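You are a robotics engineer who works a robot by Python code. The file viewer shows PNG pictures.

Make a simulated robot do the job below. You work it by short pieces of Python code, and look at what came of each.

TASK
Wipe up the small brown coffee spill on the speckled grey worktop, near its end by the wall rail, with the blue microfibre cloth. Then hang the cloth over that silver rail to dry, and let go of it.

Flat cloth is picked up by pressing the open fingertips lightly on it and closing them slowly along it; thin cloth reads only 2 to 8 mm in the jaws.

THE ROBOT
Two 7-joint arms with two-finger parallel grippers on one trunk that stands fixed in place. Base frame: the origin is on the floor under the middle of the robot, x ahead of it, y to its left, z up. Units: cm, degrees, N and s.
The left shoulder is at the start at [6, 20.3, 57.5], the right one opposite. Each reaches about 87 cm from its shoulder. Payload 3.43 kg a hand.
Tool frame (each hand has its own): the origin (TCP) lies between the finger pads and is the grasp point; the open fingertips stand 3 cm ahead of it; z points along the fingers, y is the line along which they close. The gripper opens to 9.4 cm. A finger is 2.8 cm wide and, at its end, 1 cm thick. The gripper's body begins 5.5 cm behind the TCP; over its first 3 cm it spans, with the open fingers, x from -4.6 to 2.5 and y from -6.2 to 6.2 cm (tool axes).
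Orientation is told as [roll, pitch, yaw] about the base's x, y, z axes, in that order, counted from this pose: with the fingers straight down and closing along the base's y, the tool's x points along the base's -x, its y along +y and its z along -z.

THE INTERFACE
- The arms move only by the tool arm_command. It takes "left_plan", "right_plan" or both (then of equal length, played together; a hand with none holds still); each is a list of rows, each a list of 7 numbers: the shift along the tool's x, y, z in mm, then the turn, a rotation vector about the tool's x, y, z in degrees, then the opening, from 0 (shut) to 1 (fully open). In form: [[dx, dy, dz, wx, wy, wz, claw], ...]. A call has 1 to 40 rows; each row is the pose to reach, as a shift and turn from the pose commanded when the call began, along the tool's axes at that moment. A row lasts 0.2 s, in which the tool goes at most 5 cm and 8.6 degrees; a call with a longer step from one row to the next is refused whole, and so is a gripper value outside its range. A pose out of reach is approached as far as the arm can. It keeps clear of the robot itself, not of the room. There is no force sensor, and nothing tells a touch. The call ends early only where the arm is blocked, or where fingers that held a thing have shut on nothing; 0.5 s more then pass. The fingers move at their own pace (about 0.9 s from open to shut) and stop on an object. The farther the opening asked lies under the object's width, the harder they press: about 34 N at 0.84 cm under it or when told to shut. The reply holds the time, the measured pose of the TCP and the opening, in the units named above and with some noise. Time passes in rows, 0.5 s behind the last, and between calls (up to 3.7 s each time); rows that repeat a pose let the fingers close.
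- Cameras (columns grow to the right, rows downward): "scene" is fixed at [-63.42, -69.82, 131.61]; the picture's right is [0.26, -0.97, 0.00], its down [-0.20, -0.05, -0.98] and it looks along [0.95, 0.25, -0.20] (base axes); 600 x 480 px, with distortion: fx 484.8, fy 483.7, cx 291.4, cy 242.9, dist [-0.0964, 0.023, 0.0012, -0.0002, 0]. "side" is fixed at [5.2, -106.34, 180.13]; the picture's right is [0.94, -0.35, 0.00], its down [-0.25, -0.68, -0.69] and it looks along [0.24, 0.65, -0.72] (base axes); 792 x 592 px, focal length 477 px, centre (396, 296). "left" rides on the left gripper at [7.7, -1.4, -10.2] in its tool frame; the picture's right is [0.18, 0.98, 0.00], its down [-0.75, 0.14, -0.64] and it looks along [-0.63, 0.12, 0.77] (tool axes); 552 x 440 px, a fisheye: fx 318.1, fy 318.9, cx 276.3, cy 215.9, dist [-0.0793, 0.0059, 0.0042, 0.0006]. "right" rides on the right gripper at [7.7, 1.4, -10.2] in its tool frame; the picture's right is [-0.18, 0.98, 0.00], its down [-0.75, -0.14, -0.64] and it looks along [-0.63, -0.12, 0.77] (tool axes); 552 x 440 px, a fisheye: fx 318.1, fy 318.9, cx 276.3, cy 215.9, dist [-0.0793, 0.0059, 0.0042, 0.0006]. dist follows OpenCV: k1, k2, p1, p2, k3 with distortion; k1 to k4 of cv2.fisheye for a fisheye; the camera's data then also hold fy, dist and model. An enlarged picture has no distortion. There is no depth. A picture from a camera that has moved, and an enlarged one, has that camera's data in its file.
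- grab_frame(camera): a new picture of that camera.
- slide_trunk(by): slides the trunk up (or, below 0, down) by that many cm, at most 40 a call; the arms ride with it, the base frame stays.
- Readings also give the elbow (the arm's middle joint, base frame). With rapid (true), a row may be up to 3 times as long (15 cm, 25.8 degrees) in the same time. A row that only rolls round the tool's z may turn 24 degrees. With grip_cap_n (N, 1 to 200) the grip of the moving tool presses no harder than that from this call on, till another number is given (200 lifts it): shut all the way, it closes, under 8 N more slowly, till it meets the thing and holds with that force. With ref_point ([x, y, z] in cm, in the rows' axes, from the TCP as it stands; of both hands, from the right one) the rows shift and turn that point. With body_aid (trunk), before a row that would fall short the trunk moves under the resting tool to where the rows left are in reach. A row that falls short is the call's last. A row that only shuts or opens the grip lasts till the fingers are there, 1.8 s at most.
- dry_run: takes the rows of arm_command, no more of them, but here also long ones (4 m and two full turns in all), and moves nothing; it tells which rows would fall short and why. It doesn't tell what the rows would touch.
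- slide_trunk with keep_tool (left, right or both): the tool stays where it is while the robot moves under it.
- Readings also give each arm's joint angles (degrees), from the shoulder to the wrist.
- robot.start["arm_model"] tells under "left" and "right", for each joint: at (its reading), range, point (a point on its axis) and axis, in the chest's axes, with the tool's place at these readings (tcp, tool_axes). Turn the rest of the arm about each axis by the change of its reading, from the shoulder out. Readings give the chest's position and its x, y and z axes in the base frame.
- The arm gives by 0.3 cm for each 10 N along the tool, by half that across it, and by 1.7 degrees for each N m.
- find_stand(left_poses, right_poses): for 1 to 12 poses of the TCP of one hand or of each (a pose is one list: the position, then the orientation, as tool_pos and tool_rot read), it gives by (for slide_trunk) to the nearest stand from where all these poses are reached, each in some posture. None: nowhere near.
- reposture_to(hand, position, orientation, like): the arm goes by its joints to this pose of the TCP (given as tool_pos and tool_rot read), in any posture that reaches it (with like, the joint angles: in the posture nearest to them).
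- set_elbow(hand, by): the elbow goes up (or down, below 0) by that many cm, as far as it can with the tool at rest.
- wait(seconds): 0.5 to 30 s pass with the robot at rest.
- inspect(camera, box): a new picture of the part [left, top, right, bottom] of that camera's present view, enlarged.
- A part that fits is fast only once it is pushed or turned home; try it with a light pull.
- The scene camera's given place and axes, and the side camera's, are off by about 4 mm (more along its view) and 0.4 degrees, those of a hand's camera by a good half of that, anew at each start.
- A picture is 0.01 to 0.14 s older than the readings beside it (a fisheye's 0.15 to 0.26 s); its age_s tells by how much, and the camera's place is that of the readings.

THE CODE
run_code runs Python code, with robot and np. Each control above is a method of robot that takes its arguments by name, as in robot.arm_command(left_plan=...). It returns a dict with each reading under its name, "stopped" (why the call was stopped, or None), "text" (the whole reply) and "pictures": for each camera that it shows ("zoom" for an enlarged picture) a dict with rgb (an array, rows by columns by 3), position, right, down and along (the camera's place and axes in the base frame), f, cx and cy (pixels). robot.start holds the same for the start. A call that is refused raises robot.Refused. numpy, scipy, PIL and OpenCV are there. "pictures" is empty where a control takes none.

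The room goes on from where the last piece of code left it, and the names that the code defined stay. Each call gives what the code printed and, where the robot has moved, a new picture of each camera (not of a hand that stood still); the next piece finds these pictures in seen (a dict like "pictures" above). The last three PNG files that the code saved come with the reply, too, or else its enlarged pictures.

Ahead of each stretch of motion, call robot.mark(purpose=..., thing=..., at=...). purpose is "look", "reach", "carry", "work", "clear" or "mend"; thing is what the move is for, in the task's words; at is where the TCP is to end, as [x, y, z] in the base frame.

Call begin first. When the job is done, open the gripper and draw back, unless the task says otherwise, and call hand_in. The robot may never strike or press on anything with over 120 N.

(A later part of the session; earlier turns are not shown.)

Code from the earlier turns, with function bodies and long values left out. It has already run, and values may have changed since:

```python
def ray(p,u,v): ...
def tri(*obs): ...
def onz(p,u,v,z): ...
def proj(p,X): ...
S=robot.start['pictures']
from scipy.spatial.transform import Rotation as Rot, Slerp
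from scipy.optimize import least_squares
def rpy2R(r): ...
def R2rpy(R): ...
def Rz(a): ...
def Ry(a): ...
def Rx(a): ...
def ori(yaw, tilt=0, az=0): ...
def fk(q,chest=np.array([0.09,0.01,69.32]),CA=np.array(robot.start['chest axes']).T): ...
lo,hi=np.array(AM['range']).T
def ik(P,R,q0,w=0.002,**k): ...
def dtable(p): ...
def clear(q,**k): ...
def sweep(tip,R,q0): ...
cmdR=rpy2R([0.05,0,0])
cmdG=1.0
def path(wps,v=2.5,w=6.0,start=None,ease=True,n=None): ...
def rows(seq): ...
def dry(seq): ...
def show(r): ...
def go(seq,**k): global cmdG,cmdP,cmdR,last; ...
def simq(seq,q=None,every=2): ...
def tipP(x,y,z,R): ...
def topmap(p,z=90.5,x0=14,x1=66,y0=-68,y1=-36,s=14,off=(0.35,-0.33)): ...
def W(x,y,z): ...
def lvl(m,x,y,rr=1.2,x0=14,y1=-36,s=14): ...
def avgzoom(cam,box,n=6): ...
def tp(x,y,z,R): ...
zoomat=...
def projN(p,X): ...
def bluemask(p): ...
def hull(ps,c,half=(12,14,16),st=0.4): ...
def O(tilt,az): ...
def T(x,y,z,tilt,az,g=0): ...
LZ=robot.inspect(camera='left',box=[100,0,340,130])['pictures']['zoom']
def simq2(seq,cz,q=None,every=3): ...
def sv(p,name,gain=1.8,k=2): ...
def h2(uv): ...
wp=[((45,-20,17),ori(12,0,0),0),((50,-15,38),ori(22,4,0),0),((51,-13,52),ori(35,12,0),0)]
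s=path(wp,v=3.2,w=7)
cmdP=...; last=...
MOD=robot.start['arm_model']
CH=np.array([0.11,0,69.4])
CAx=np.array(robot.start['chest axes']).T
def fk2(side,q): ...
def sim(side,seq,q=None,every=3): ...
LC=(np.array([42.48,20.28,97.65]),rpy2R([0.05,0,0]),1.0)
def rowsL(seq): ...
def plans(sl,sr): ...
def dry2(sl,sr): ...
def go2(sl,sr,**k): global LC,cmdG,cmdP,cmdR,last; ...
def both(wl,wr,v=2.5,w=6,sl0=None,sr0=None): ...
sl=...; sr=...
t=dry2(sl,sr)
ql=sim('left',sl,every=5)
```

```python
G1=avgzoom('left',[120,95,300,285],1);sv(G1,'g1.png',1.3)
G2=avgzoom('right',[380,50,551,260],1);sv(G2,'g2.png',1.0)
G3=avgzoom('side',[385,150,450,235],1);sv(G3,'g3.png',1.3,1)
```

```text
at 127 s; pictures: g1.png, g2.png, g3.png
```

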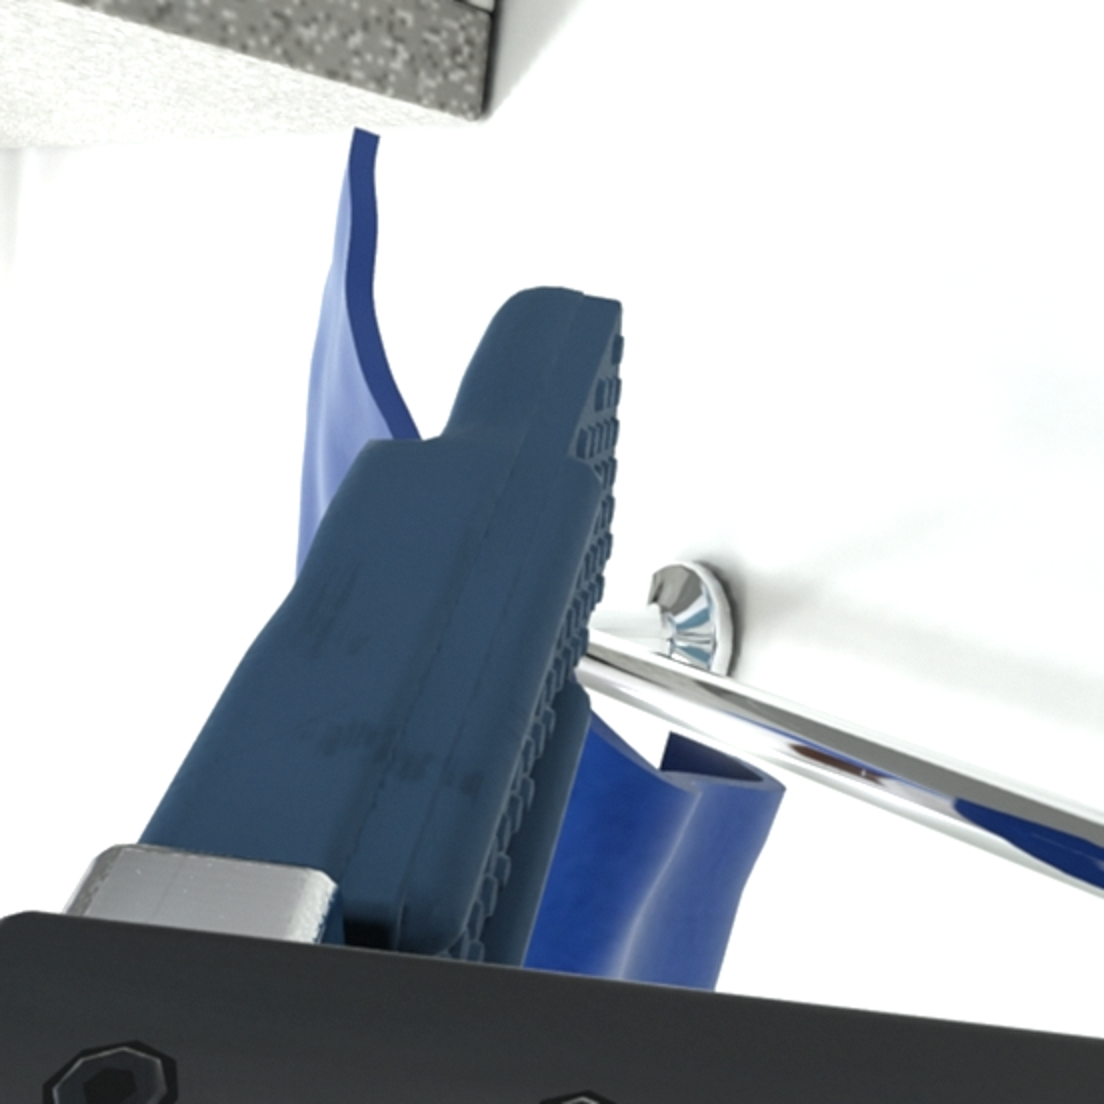

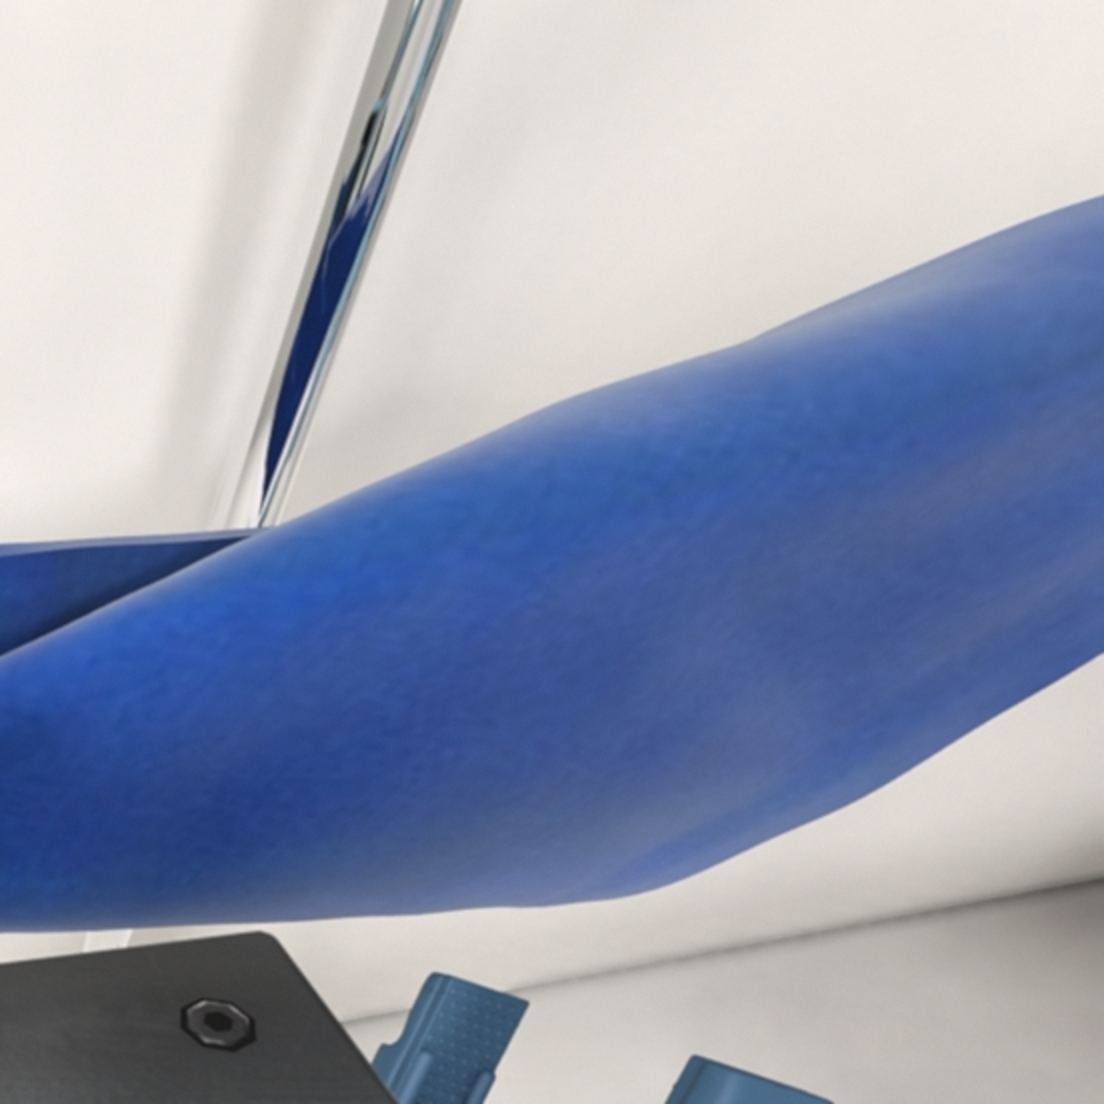

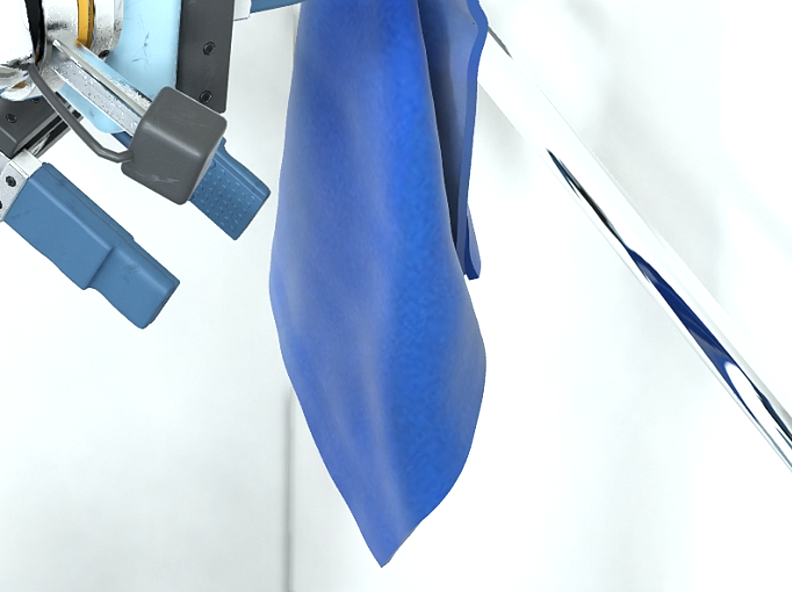

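```python
print('lowest',tri((G1,*h2((367,131))),(G3,382,567)))
print('d',tri((G1,*h2((668,733))),(G3,474,279)))
for uv in [(271,290),(283,360),(486,360)]:
    for z in (106,104,102,100):
        X=onz(G3,*uv,z);print(uv,X,(proj(G1,X)*2).round(),(proj(G2,X)*2).round())
print(tri((G2,*h2((650,893))),(G3,271,290)))
print(tri((G1,*h2((785,788))),(G3,400,200)))
```

```text
lowest (array([ 47.34, -10.24,  96.64]), [0.24, 0.24])
d (array([ 52.46,  -6.15, 106.46]), [0.25, 0.25])
(271, 290) [ 44.83  -3.82 106.  ] [321. 733.] [687. 831.]
(271, 290) [ 45.9   -1.06 104.  ] [500. 637.] [649. 864.]
(271, 290) [ 46.97   1.71 102.  ] [705. 528.] [620. 888.]
(271, 290) [ 48.04   4.47 100.  ] [942. 401.] [598. 907.]
(283, 360) [ 43.6   -8.33 106.  ] [123. 666.] [998. 673.]
(283, 360) [ 44.63  -5.68 104.  ] [268. 573.] [898. 741.]
(283, 360) [ 45.67  -3.04 102.  ] [431. 469.] [829. 788.]
(283, 360) [ 46.71  -0.39 100.  ] [615. 352.] [779. 822.]
(486, 360) [ 50.82 -11.05 106.  ] [459. 643.] [679. 293.]
(486, 360) [ 52.05  -8.48 104.  ] [593. 571.] [639. 401.]
(486, 360) [ 53.28  -5.9  102.  ] [737. 493.] [609. 479.]
(486, 360) [ 54.51  -3.33 100.  ] [893. 408.] [586. 539.]
(array([ 46.39,   0.74, 102.63]), [0.21, 0.21])
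(array([ 51.41,  -0.97, 106.56]), [0.25, 0.25])
at 127 s; pictures: none, as the robot has not moved
```

```python
def camL(P,R):
    p=dict(S['left']);p['position']=np.array(P)+R@np.array([7.7,-1.4,-10.2])
    for k,v in (('right',[0.184,0.983,0]),('down',[-0.754,0.141,-0.641]),('along',[-0.63,0.118,0.767])): p[k]=R@np.array(v)
    return p
ptsI=[(47.3,-10.2,96.6),(45.9,-1,104),(49,0,103),(51.5,-9,104),(51.4,-1,106.5),(52.5,-6.2,106.5),(47,-3,110)]
for P,R in [((44,9,102),ori(-50,60,-50)),((44,7,107),ori(-65,62,-65)),((45,6,107),ori(-72,70,-72)),((45,6,106),ori(-70,80,-70))]:
    c=camL(P,R);print(P,c['position'].round(1),[tuple(proj(c,X).round().astype(int).tolist()) for X in ptsI])
    sim('left',[(np.array(P,float),R,0.7)])
```

```text
(44, 9, 102) [ 34.8  17.8 100.4] [(167, 109), (189, 203), (234, 193), (198, 188), (244, 235), (218, 219), (181, 272)]
l 0 [ 44.   9. 102.] [-26.  -9.  -1.  94.  13.  51. -36.] 0.0 el [  4.  33. 102.] wr [ 33.  23. 112.]
(44, 7, 107) [ 37.4  17.8 105. ] [(234, 59), (247, 132), (298, 126), (265, 140), (309, 179), (285, 171), (237, 215)]
l 0 [ 44.   7. 107.] [-25.  -1.  -2.  77.  25.  67. -48.] 0.0 el [  9.  31. 102.] wr [ 36.  23. 117.]
(45, 6, 107) [ 39.9  17.2 103.3] [(253, 34), (255, 117), (312, 110), (287, 118), (326, 166), (306, 152), (248, 201)]
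l 0 [ 45.   6. 107.] [-22.   1.  -3.  79.  40.  67. -62.] 0.0 el [ 10.  31. 102.] wr [ 39.  24. 114.]
(45, 6, 106) [ 39.8  16.2 100.2] [(250, 11), (252, 114), (310, 107), (285, 98), (323, 157), (303, 135), (245, 190)]
l 0 [ 45.   6. 106.] [-24.  -3.  -8.  91.  53.  57. -74.] 0.0 el [  8.  32. 102.] wr [ 38.  25. 110.]
at 127 s; pictures: none, as the robot has not moved
```

```python
sl=path([((45,7,106.5),ori(-68,68,-68),0.7)],v=1.5,w=5,start=LC)
print(len(sl),dry2(sl,None))
robot.mark(purpose='mend',thing='blue microfibre cloth',at=[45.0,7.0,106.5])
r=go2(sl,None)
G4=avgzoom('left',[170,20,390,240],1);sv(G4,'g4.png',1.4)
G3=avgzoom('side',[385,150,450,235],1);sv(G3,'g3.png',1.3,1)
```

```text
6 every row is in reach
t 128.2 stopped None pos [44.9, -8.96, 124.04] rot [-84.6, 0.0, 99.9] w 0.65 q [-22.3, 3.1, 35.9, 63.1, -64.4, 58.4, -55.3] elbow [9.35, -28.14, 102.85] chest [0.14, 0.03, 69.48]
   cmd [ 45.  -9. 124.] [-85.  -0. 100.] err [-0.1   0.04  0.04] clear 14.3 16.9 16.9
L pos [44.92, 6.89, 106.67] rot [0.1, -67.8, -68.2] w 6.71 q [-27.4, -0.8, -7.3, 80.2, 34.8, 64.6, -57.5] elbow [9.23, 31.16, 101.97] err [-0.08 -0.11  0.17] 0.2
at 128 s; pictures: scene, left, side, g4.png, g3.png
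```

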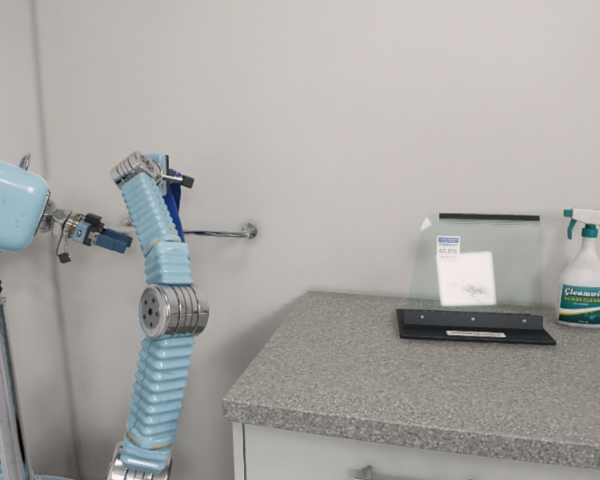

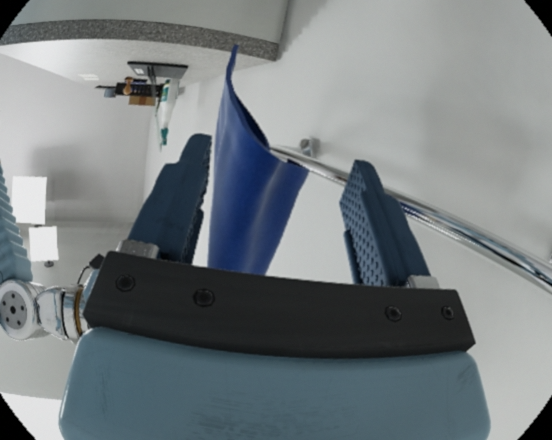

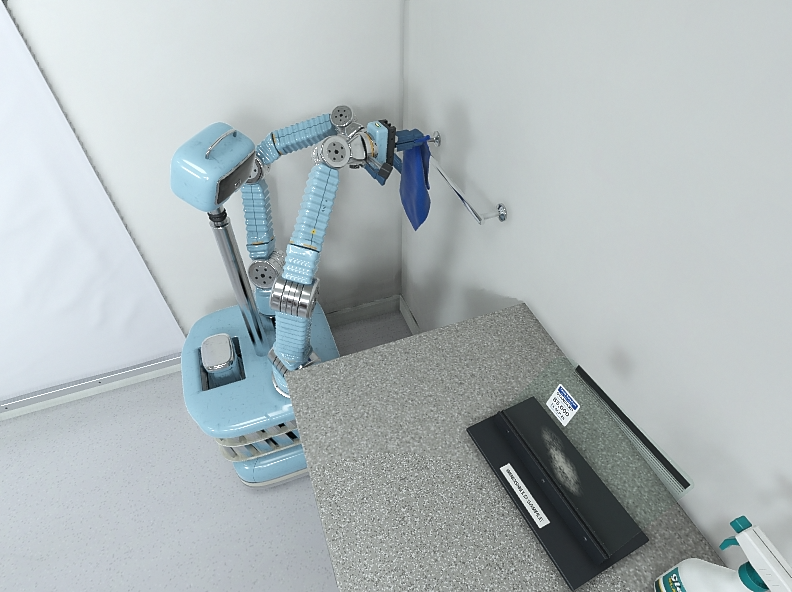

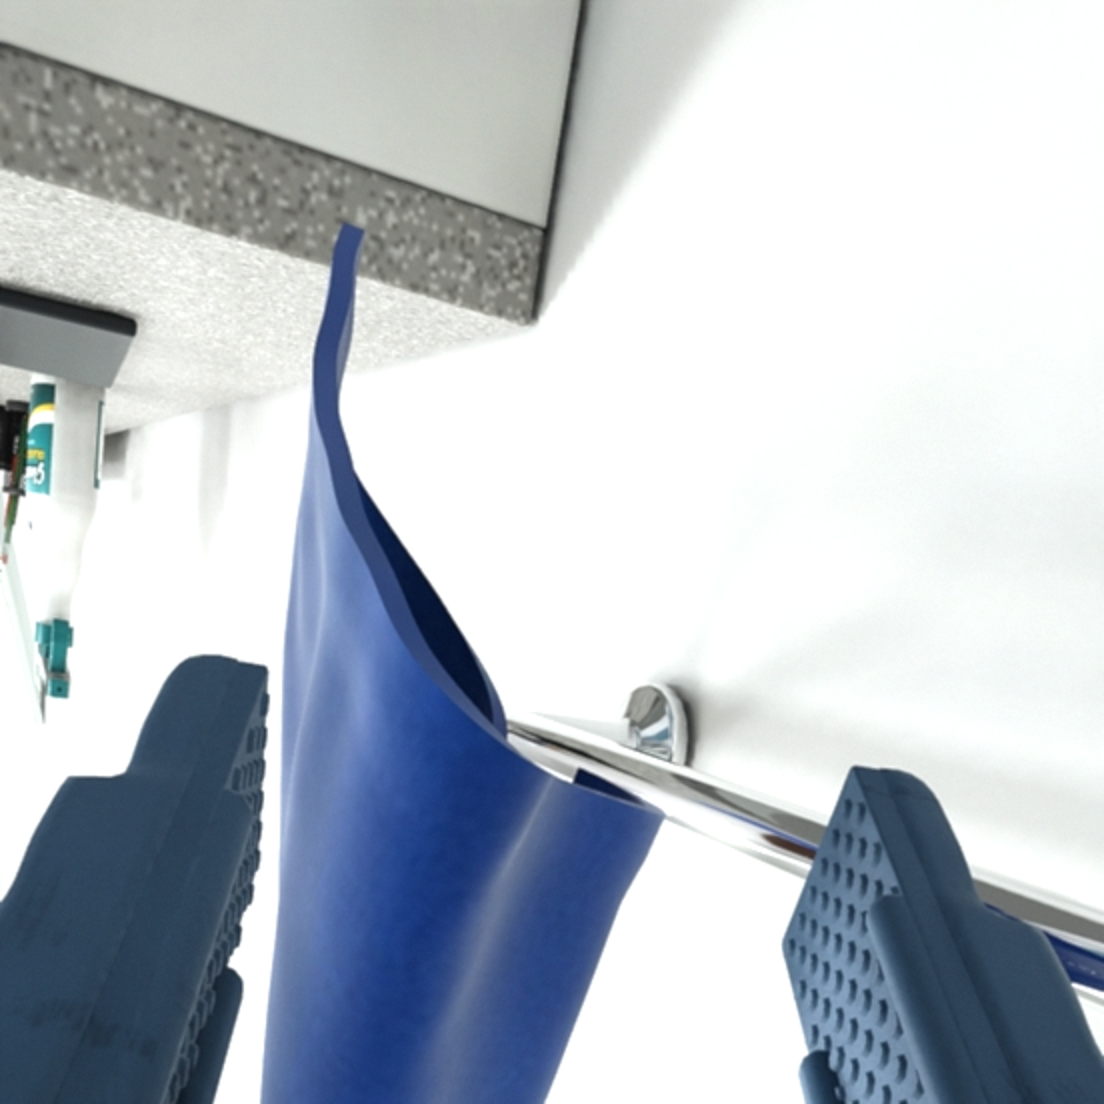

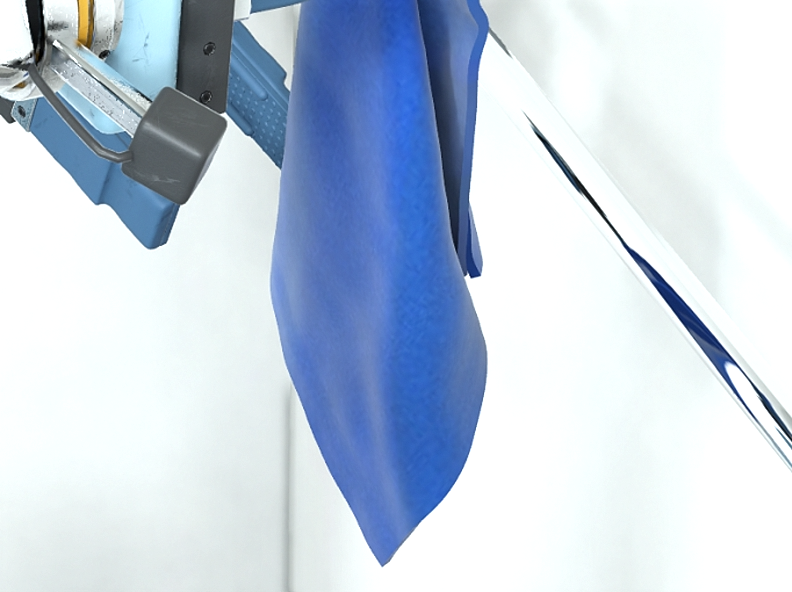

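```python
print('e',tri((G1,*h2((367,131))),(G4,*h2((353,227))),(G3,382,567)),tri((G1,*h2((367,131))),(G4,*h2((353,227)))))
# edges near the corner: intersect side-camera rays with the edge seen by the left camera
def match(pa,uv,pb,curve):
    cs=np.array(curve,float);t=np.linspace(0,len(cs)-1,200);c=np.stack([np.interp(t,range(len(cs)),cs[:,i]) for i in (0,1)],1)
    res=[tri((pa,*uv),(pb,*h2(x))) for x in c];return min(res,key=lambda a:a[1][0])
cur=[(353,227),(343,275),(327,350),(327,410),(342,480),(375,555),(420,650),(470,712),(520,752),(570,780)]
for uv in [(360,530),(325,460),(300,400),(283,358),(272,295)]: print(uv,match(G3,uv,G4,cur))
cur2=[(353,227),(352,300),(340,390),(356,470),(410,560),(470,650),(505,715)]
for uv in [(410,537),(450,495),(472,440),(486,370)]: print(uv,match(G3,uv,G4,cur2))
```

```text
e (array([ 47.34, -10.31,  96.73]), [0.22, 0.12, 0.28]) (array([47.17, -9.56, 96.95]), [0.09, 0.09])
(360, 530) (array([46.85, -8.66, 97.23]), [0.0, 0.0])
(325, 460) (array([46.07, -6.73, 99.55]), [0.0, 0.0])
(300, 400) (array([ 45.73,  -4.8 , 101.24]), [0.0, 0.0])
(283, 358) (array([ 45.6 ,  -3.19, 102.2 ]), [0.01, 0.01])
(272, 295) (array([ 45.95,  -1.08, 103.78]), [0.01, 0.01])
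(410, 537) (array([ 47.82, -11.42,  98.63]), [0.0, 0.0])
(450, 495) (array([ 48.88, -12.66, 101.31]), [0.01, 0.01])
(472, 440) (array([ 50.09, -11.77, 102.97]), [0.0, 0.0])
(486, 370) (array([ 51.3 , -10.09, 104.79]), [0.0, 0.0])
at 128 s; pictures: none, as the robot has not moved
```

```python
Rg=ori(-70,104,-70);Pg=np.array([47.6,-10.9,99.2])-3*Rg[:,2]
sl=path([((44,4.5,100),ori(-69,85,-69),0.6),(Pg-6*Rg[:,2],ori(-70,101,-70),0.5),(Pg,Rg,0.5)],v=1.6,w=5,start=LC)
t=dry2(sl,None);print(len(sl),t);ql=sim('left',sl)
if t.startswith('every'):
    robot.mark(purpose='mend',thing='blue microfibre cloth',at=[float(x) for x in Pg.round(1)])
    r=go2(sl,None)
    G4=avgzoom('left',[170,60,390,280],1);sv(G4,'g4.png',1.4,1)
    G3=avgzoom('side',[375,175,450,250],1);sv(G3,'g3.png',1.2,1)
```

```text
16 every row is in reach
l 0 [ 44.9   7.  106. ] [-27.  -2.  -8.  83.  37.  63. -60.] 0.0 el [  9.  31. 102.] wr [ 38.  25. 113.]
l 3 [ 44.2   5.7 101.8] [-27.  -6. -11. 101.  55.  52. -80.] 0.0 el [  6.  33. 102.] wr [ 37.  24. 106.]
l 6 [44.   3.2 99. ] [ -29.   -5.  -13.  112.   77.   49. -103.] 0.0 el [  7.  33. 102.] wr [37. 22. 99.]
l 9 [44.4 -1.3 97.2] [ -31.    0.  -11.  118.  100.   50. -125.] 0.0 el [  9.  31. 102.] wr [37. 18. 94.]
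l 12 [45.4 -5.5 97.4] [ -33.    6.   -9.  117.  112.   51. -134.] 0.0 el [ 12.  29. 102.] wr [39. 13. 93.]
l 15 [46.6 -8.2 98.5] [ -34.   10.   -8.  113.  115.   50. -136.] 0.0 el [ 14.  27. 102.] wr [40. 11. 94.]
t 132.6 stopped None pos [44.9, -9.0, 124.03] rot [-84.6, 0.0, 100.0] w 0.65 q [-22.3, 3.1, 35.9, 63.1, -64.4, 58.5, -55.3] elbow [9.35, -28.14, 102.85] chest [0.15, 0.01, 69.48]
   cmd [ 45.  -9. 124.] [-85.  -0. 100.] err [-0.1   0.    0.03] clear 14.2 16.9 16.9
L pos [46.54, -8.1, 98.57] rot [-179.9, -76.3, 109.9] w 4.85 q [-34.3, 9.2, -7.5, 112.9, 114.8, 49.5, -135.5] elbow [13.94, 27.36, 102.53] err [-0.06  0.06  0.1 ] 0.3
at 133 s; pictures: scene, left, side, g4.png, g3.png
```

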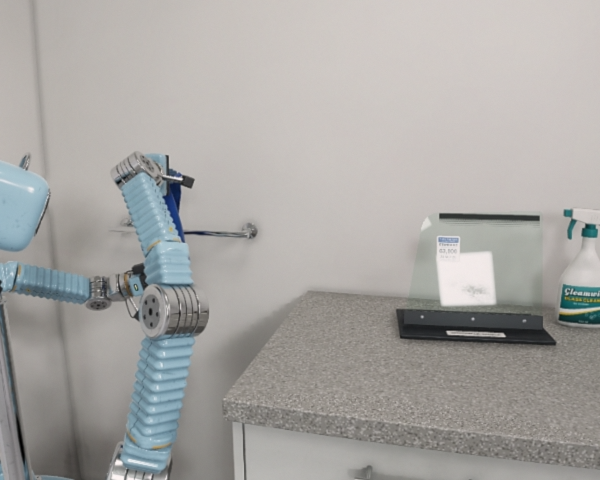

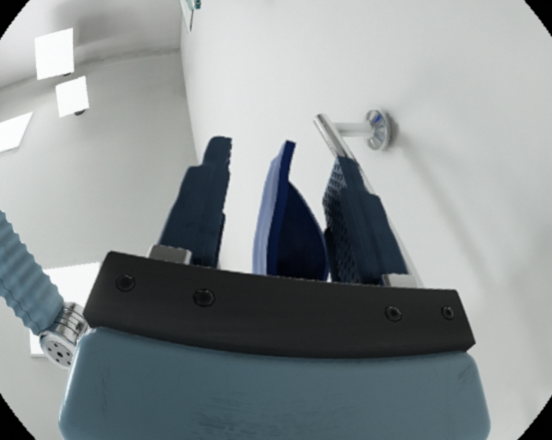

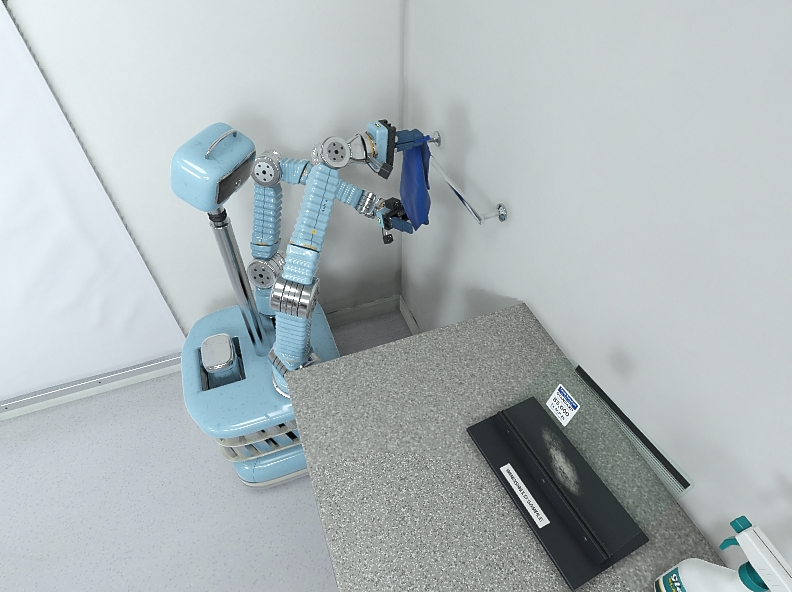

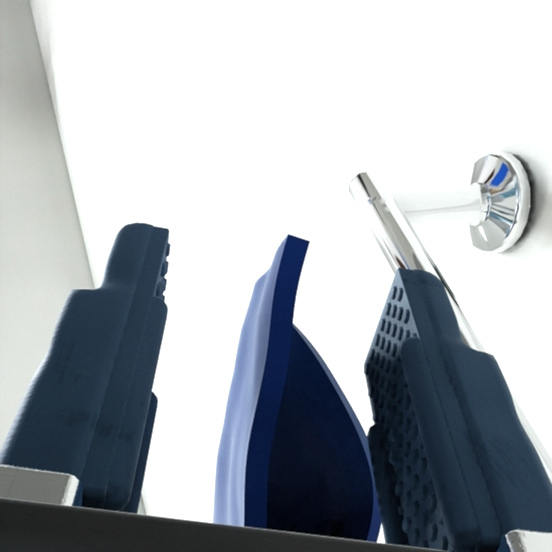

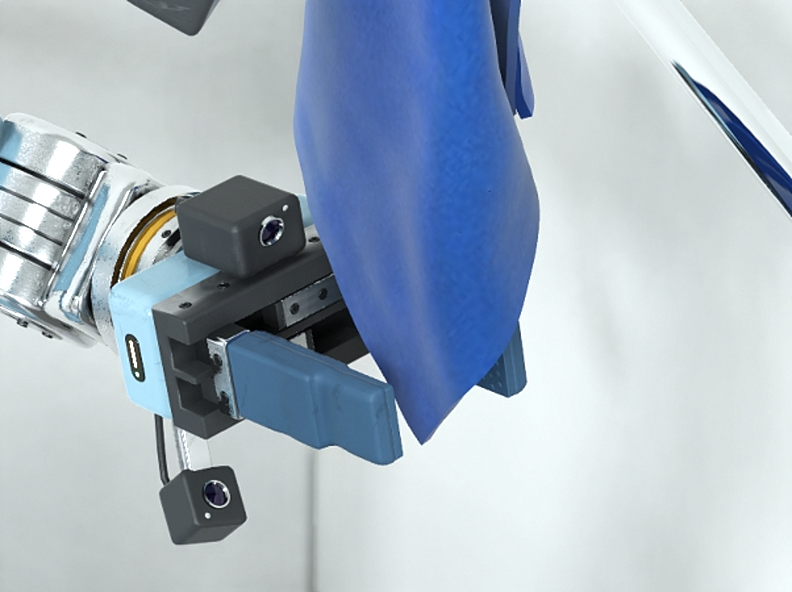

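```python
r=go2([(LC[0],LC[1],g) for g in (0.35,0.2,0.1,0,0)],None)
G4=avgzoom('left',[170,60,390,280],1);sv(G4,'g4.png',1.4,1)
G3=avgzoom('side',[375,175,450,250],1);sv(G3,'g3.png',1.2,1)
def HT(x,y,z,tilt,az,roll,g=0):
    R=ori(az+roll,tilt,az);return (tp(x,y,z,R),R,g)
sl,sr=both([HT(48,-2,108,88,-65,-10),HT(47.5,0,118,84,-60,-60),HT(47,-2,125,84,-55,-105)],
           [HT(47.5,-15,122,85,20,70),HT(47,-19,115,80,38,35),HT(46,-17,107,75,55,0)],v=2,w=6.5)
print(len(sl),dry2(sl,sr));sim('left',sl);sim('right',sr)
print([round(float(np.linalg.norm(a[0]+3*a[1][:,2]-b[0]-3*b[1][:,2])),1) for a,b in zip(sl,sr)])
```

```text
t 139.3 stopped None pos [44.9, -9.0, 124.03] rot [-84.6, 0.0, 100.0] w 0.65 q [-22.3, 3.1, 35.9, 63.1, -64.4, 58.5, -55.3] elbow [9.35, -28.14, 102.85] chest [0.14, 0.01, 69.48]
   cmd [ 45.  -9. 124.] [-85.  -0. 100.] err [-0.1   0.    0.03] clear 14.2 16.9 16.9
L pos [46.49, -8.06, 98.59] rot [-179.1, -76.2, 109.1] w 0.76 q [-34.3, 9.1, -7.5, 113.1, 115.0, 49.6, -135.4] elbow [13.71, 27.25, 102.37] err [-0.11  0.1   0.12] 0.3
24 every row is in reach
l 0 [46.6 -7.6 98.9] [ -34.    9.   -8.  112.  113.   49. -134.] 0.0 el [ 14.  27. 102.] wr [40. 11. 94.]
l 3 [ 46.7  -3.1 102.8] [ -33.    2.   -9.  106.   93.   43. -117.] 0.0 el [ 11.  30. 102.] wr [ 39.  16. 100.]
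l 6 [ 46.7   0.3 107. ] [-33.  -0.  -9.  96.  69.  42. -95.] 0.0 el [  9.  31. 102.] wr [ 38.  19. 107.]
l 9 [ 46.6   1.5 111. ] [-34.   0.  -9.  86.  53.  44. -92.] 0.0 el [  9.  31. 102.] wr [ 38.  20. 112.]
l 12 [ 46.3   2.3 114.9] [-35.   2.  -8.  76.  43.  47. -98.] 0.0 el [ 10.  30. 102.] wr [ 37.  20. 117.]
l 15 [ 46.    2.6 118.5] [ -37.    4.   -7.   67.   33.   50. -106.] 0.0 el [ 11.  29. 103.] wr [ 36.  20. 121.]
l 18 [ 45.7   2.1 121.6] [ -39.    7.   -6.   56.   25.   54. -115.] 0.0 el [ 12.  27. 103.] wr [ 35.  19. 124.]
l 21 [ 45.4   1.  124.5] [ -41.   12.   -5.   46.   18.   57. -126.] 0.0 el [ 14.  25. 103.] wr [ 34.  18. 127.]
l 23 [ 45.3   0.4 125.3] [ -42.   14.   -4.   42.   16.   58. -130.] 0.0 el [ 15.  24. 103.] wr [ 34.  17. 127.]
r 0 [ 45.   -9.5 124. ] [-21.   2.  35.  64. -62.  56. -55.] 0.0 el [  9. -29. 103.] wr [ 25. -13. 126.]
r 3 [ 44.8 -13.5 123.2] [-16.  -5.  26.  68. -41.  48. -60.] 0.0 el [  6. -31. 102.] wr [ 25. -19. 125.]
r 6 [ 44.7 -16.5 121.9] [-17.  -9.  16.  71. -20.  43. -66.] 0.0 el [  4. -32. 102.] wr [ 26. -24. 124.]
r 9 [ 44.7 -18.9 119.9] [-19. -11.   6.  72.  -2.  46. -70.] 0.0 el [  3. -33. 102.] wr [ 27. -28. 123.]
r 12 [ 44.7 -20.5 117.2] [-21. -12.  -3.  75.  13.  49. -73.] 0.0 el [  3. -33. 101.] wr [ 28. -32. 121.]
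r 15 [ 44.7 -20.8 114.5] [-22. -12.  -8.  78.  24.  52. -72.] 0.0 el [  3. -34. 101.] wr [ 29. -34. 119.]
r 18 [ 44.6 -20.6 111.8] [-22. -12. -12.  80.  30.  58. -68.] 0.0 el [  3. -34. 101.] wr [ 31. -35. 117.]
r 21 [ 44.4 -19.8 108.8] [-22. -11. -15.  84.  37.  62. -64.] 0.0 el [  3. -34. 101.] wr [ 32. -36. 114.]
r 23 [ 44.3 -19.4 107.8] [-22. -11. -16.  85.  39.  63. -63.] 0.0 el [  3. -34. 101.] wr [ 33. -36. 113.]
[24.1, 23.0, 21.8, 20.9, 20.3, 20.0, 19.6, 19.1, 18.7, 18.5, 18.4, 18.4, 18.6, 18.9, 19.1, 19.4, 19.8, 20.3, 20.8, 21.4, 22.1, 22.7, 23.2, 23.5]
at 141 s; pictures: scene, left, side, g4.png, g3.png
```

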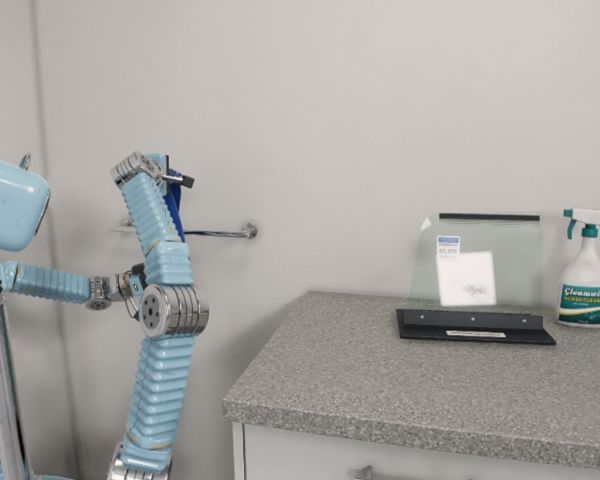

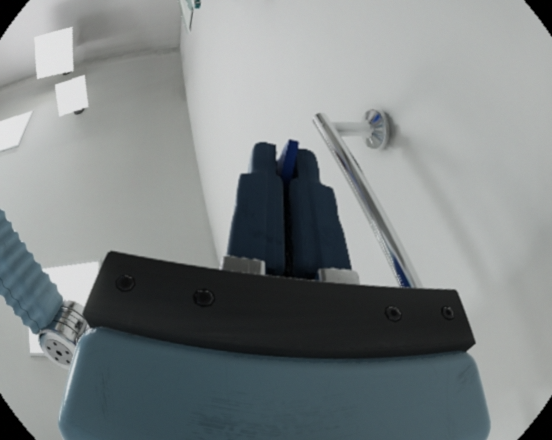

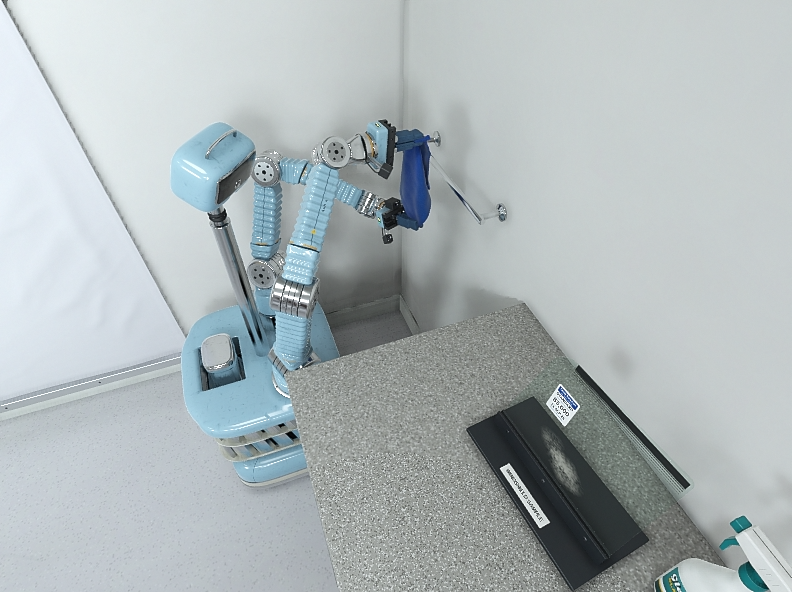

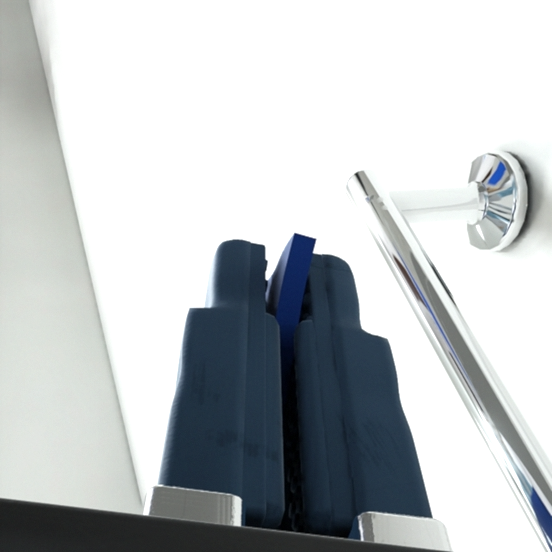

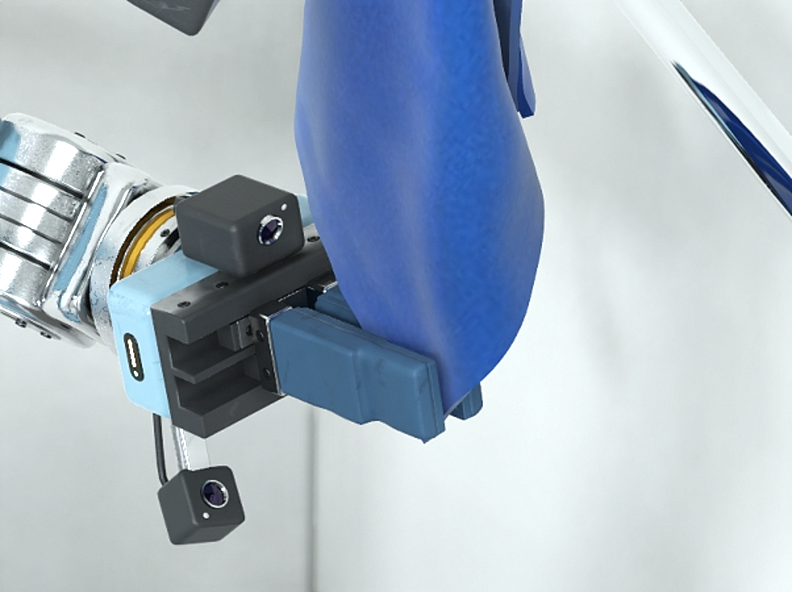

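```python
g=robot.grab_frame(camera='left');print(g['text'],[k for k in g])
G4=avgzoom('left',[240,120,335,215],1);sv(G4,'g4.png',2.5,1)
P=np.array(last['left_tool_pos']);R=rpy2R(last['left_tool_rot'])
for w in (0.2,0.4,0.76): print(w,[proj(G4,P+R@np.array([1.4,sg*w/2,3])).round() for sg in (-1,1)])
```

```text
taken ['stopped', 'text', 'taken', 'pictures']
0.2 [array([226., 123.]), array([251., 128.])]
0.4 [array([214., 121.]), array([263., 130.])]
0.76 [array([192., 117.]), array([285., 133.])]
at 145 s; pictures: g4.png
```

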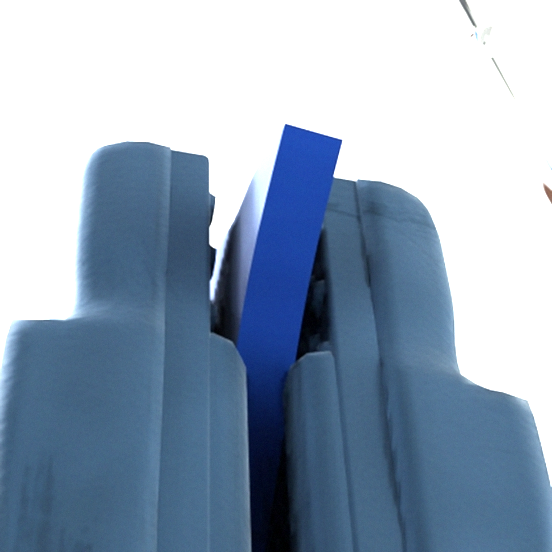

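```python
robot.mark(purpose='mend',thing='blue microfibre cloth',at=[float(x) for x in sl[-1][0].round(1)])
r=go2(sl,sr)
B1=zoomat('scene',(48,-7,110),75,'b1.png');B2=zoomat('side',(48,-7,112),60,'b2.png')
```

```text
t 151.5 stopped None pos [44.17, -19.43, 107.85] rot [0.9, -74.9, 54.2] w 0.64 q [-19.9, -11.2, -13.9, 85.2, 39.4, 63.2, -62.1] elbow [3.26, -33.7, 100.82] chest [0.14, -0.02, 69.48]
   cmd [ 44.34 -19.37 107.78] [ -0. -75.  55.] err [-0.17 -0.06  0.07] clear 9.8 12.1 12.1
L pos [45.18, 0.5, 125.34] rot [84.0, 14.7, -146.6] w 0.75 q [-40.6, 13.8, -1.2, 41.3, 14.1, 58.1, -129.1] elbow [14.88, 24.61, 102.49] err [-0.11  0.06  0.03] 0.3
at 152 s; pictures: scene, right, left, side, b1.png, b2.png
```

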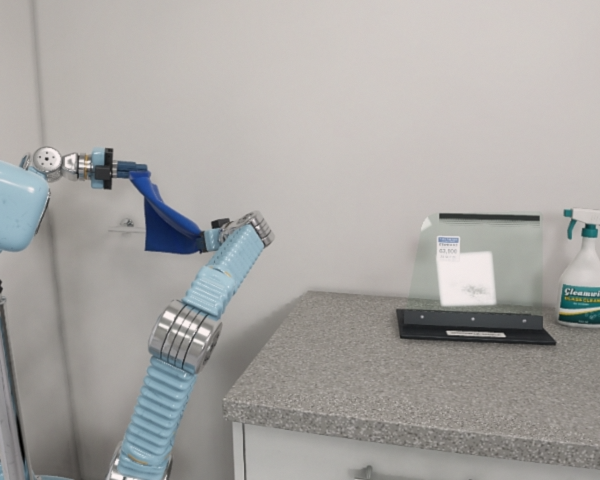

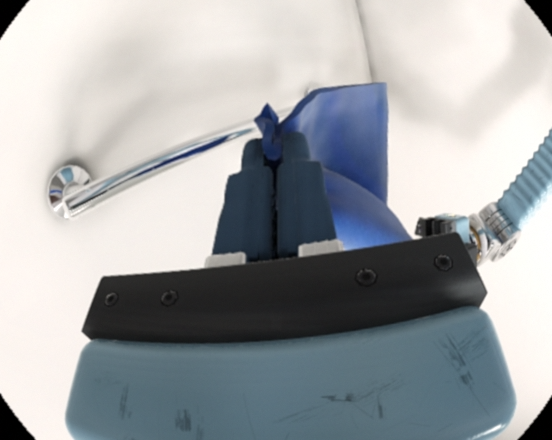

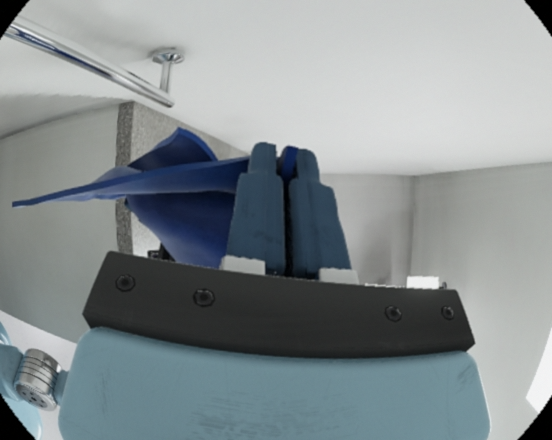

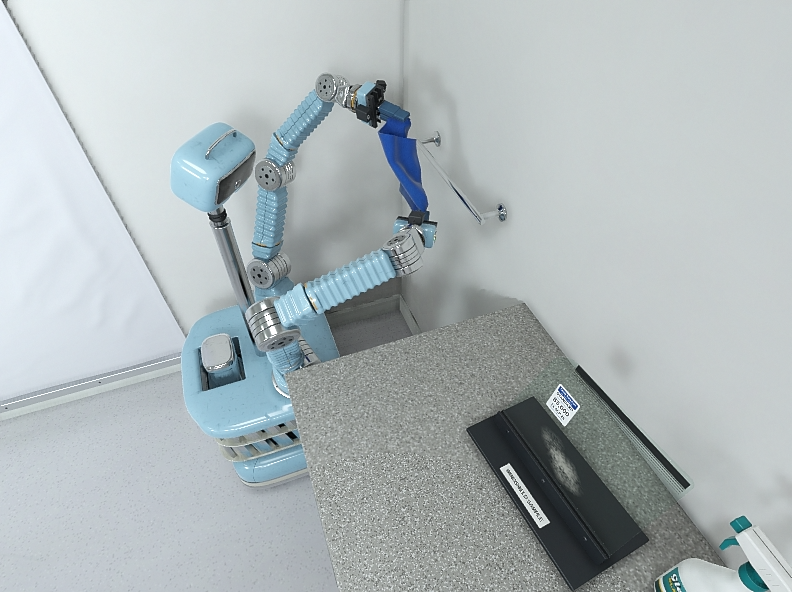

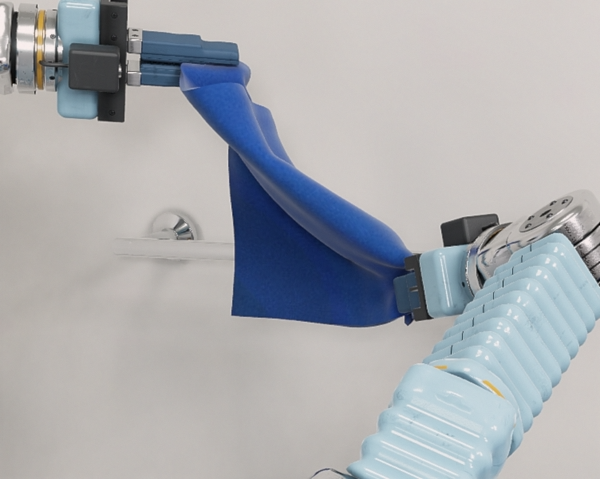

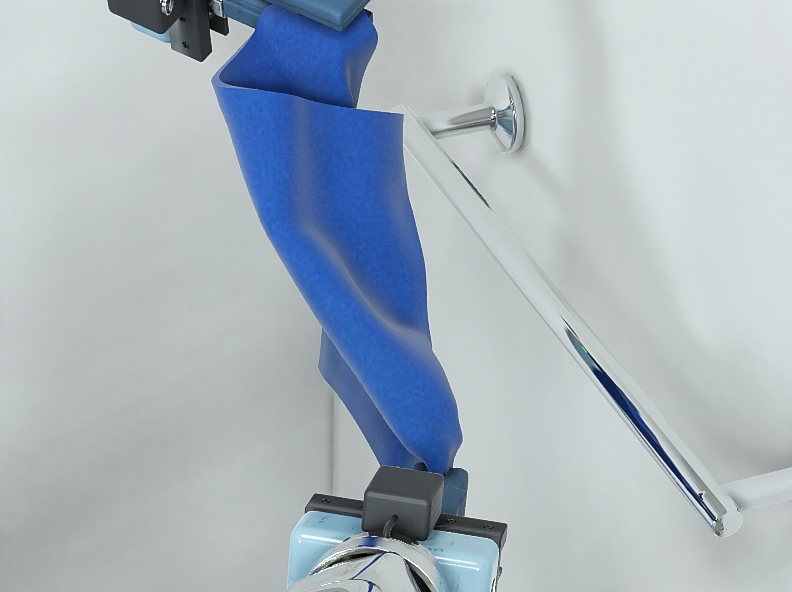

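```python
print('d',tri((B1,232,316),(B2,318,367)),"g",tri((B1,270,107),(B2,403,114)))
sr=[(cmdP.copy(),cmdR,g) for g in (0.2,0.4)]
sr+=path([(cmdP-3*cmdR[:,2],cmdR,0.6)],v=1.2,start=sr[-1],ease=False)
robot.mark(purpose='mend',thing='blue microfibre cloth',at=[float(x) for x in sr[-1][0].round(1)])
r=go2(None,sr)
B1=zoomat('scene',(47,-3,109),75,'b1.png');B2=zoomat('side',(47,-3,110),60,'b2.png')
```

```text
d (array([ 46.07,  -0.54, 103.85]), [0.18, 0.18]) g (array([ 49.18,  -3.74, 120.81]), [0.3, 0.3])
t 153.5 stopped None pos [42.52, -21.61, 108.72] rot [0.1, -75.1, 55.1] w 5.63 q [-19.1, -13.0, -15.6, 83.6, 39.4, 67.3, -62.1] elbow [2.27, -34.16, 100.97] chest [0.07, -0.02, 69.32]
   cmd [ 42.68 -21.75 108.55] [ -0. -75.  55.] err [-0.16  0.14  0.17] clear 9.4 11.6 11.6
L pos [45.17, 0.49, 125.34] rot [84.0, 14.7, -146.6] w 0.75 q [-40.5, 13.8, -1.2, 41.3, 14.1, 58.1, -129.1] elbow [14.88, 24.61, 102.49] err [-0.12  0.05  0.03] 0.3
at 154 s; pictures: scene, right, side, b1.png, b2.png
```

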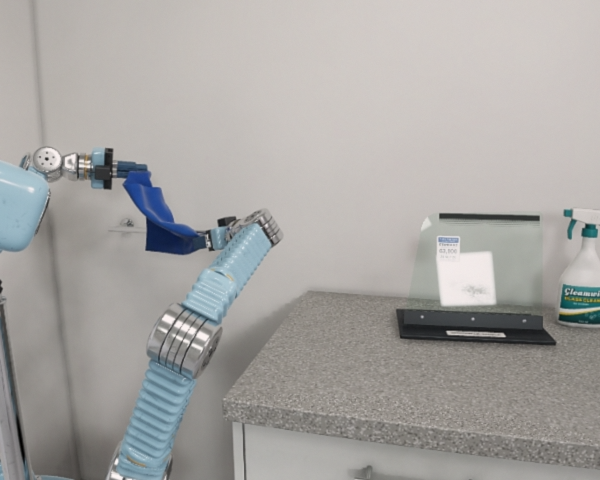

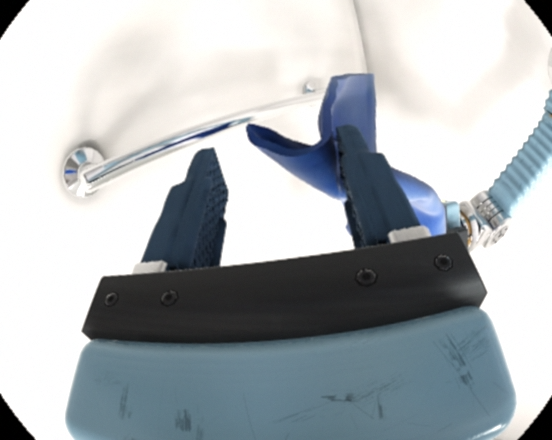

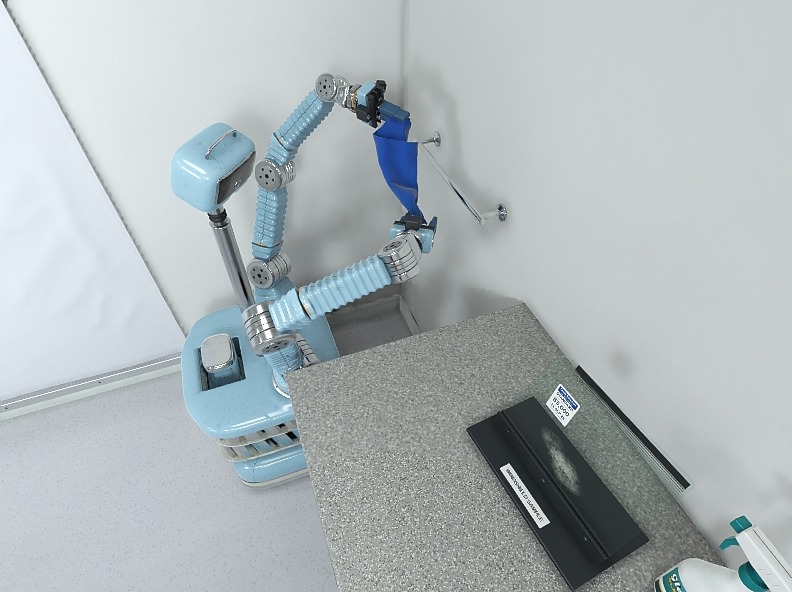

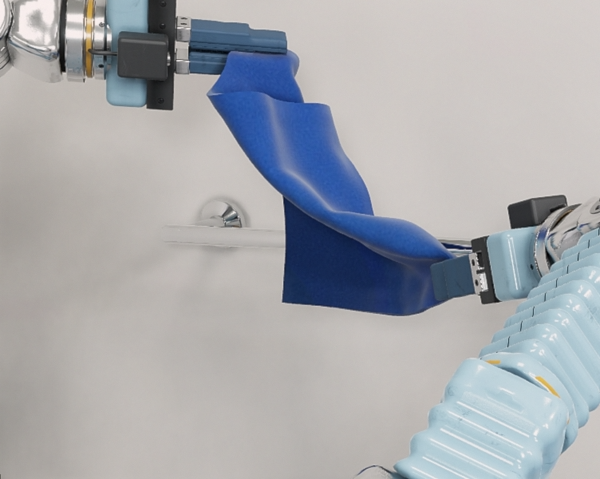

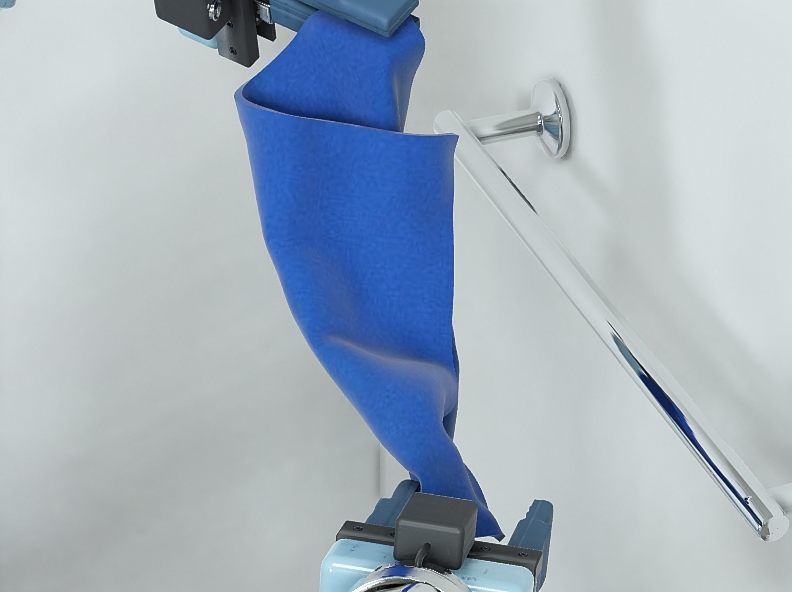

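```python
G5=avgzoom('right',[230,60,450,260],1);sv(G5,'g5.png',1.5,2)
B1=zoomat('scene',(44,-16,107),30,'b1.png');B2=zoomat('side',(44,-16,107),25,'b2.png')
```

```text
at 155 s; pictures: g5.png, b1.png, b2.png
```

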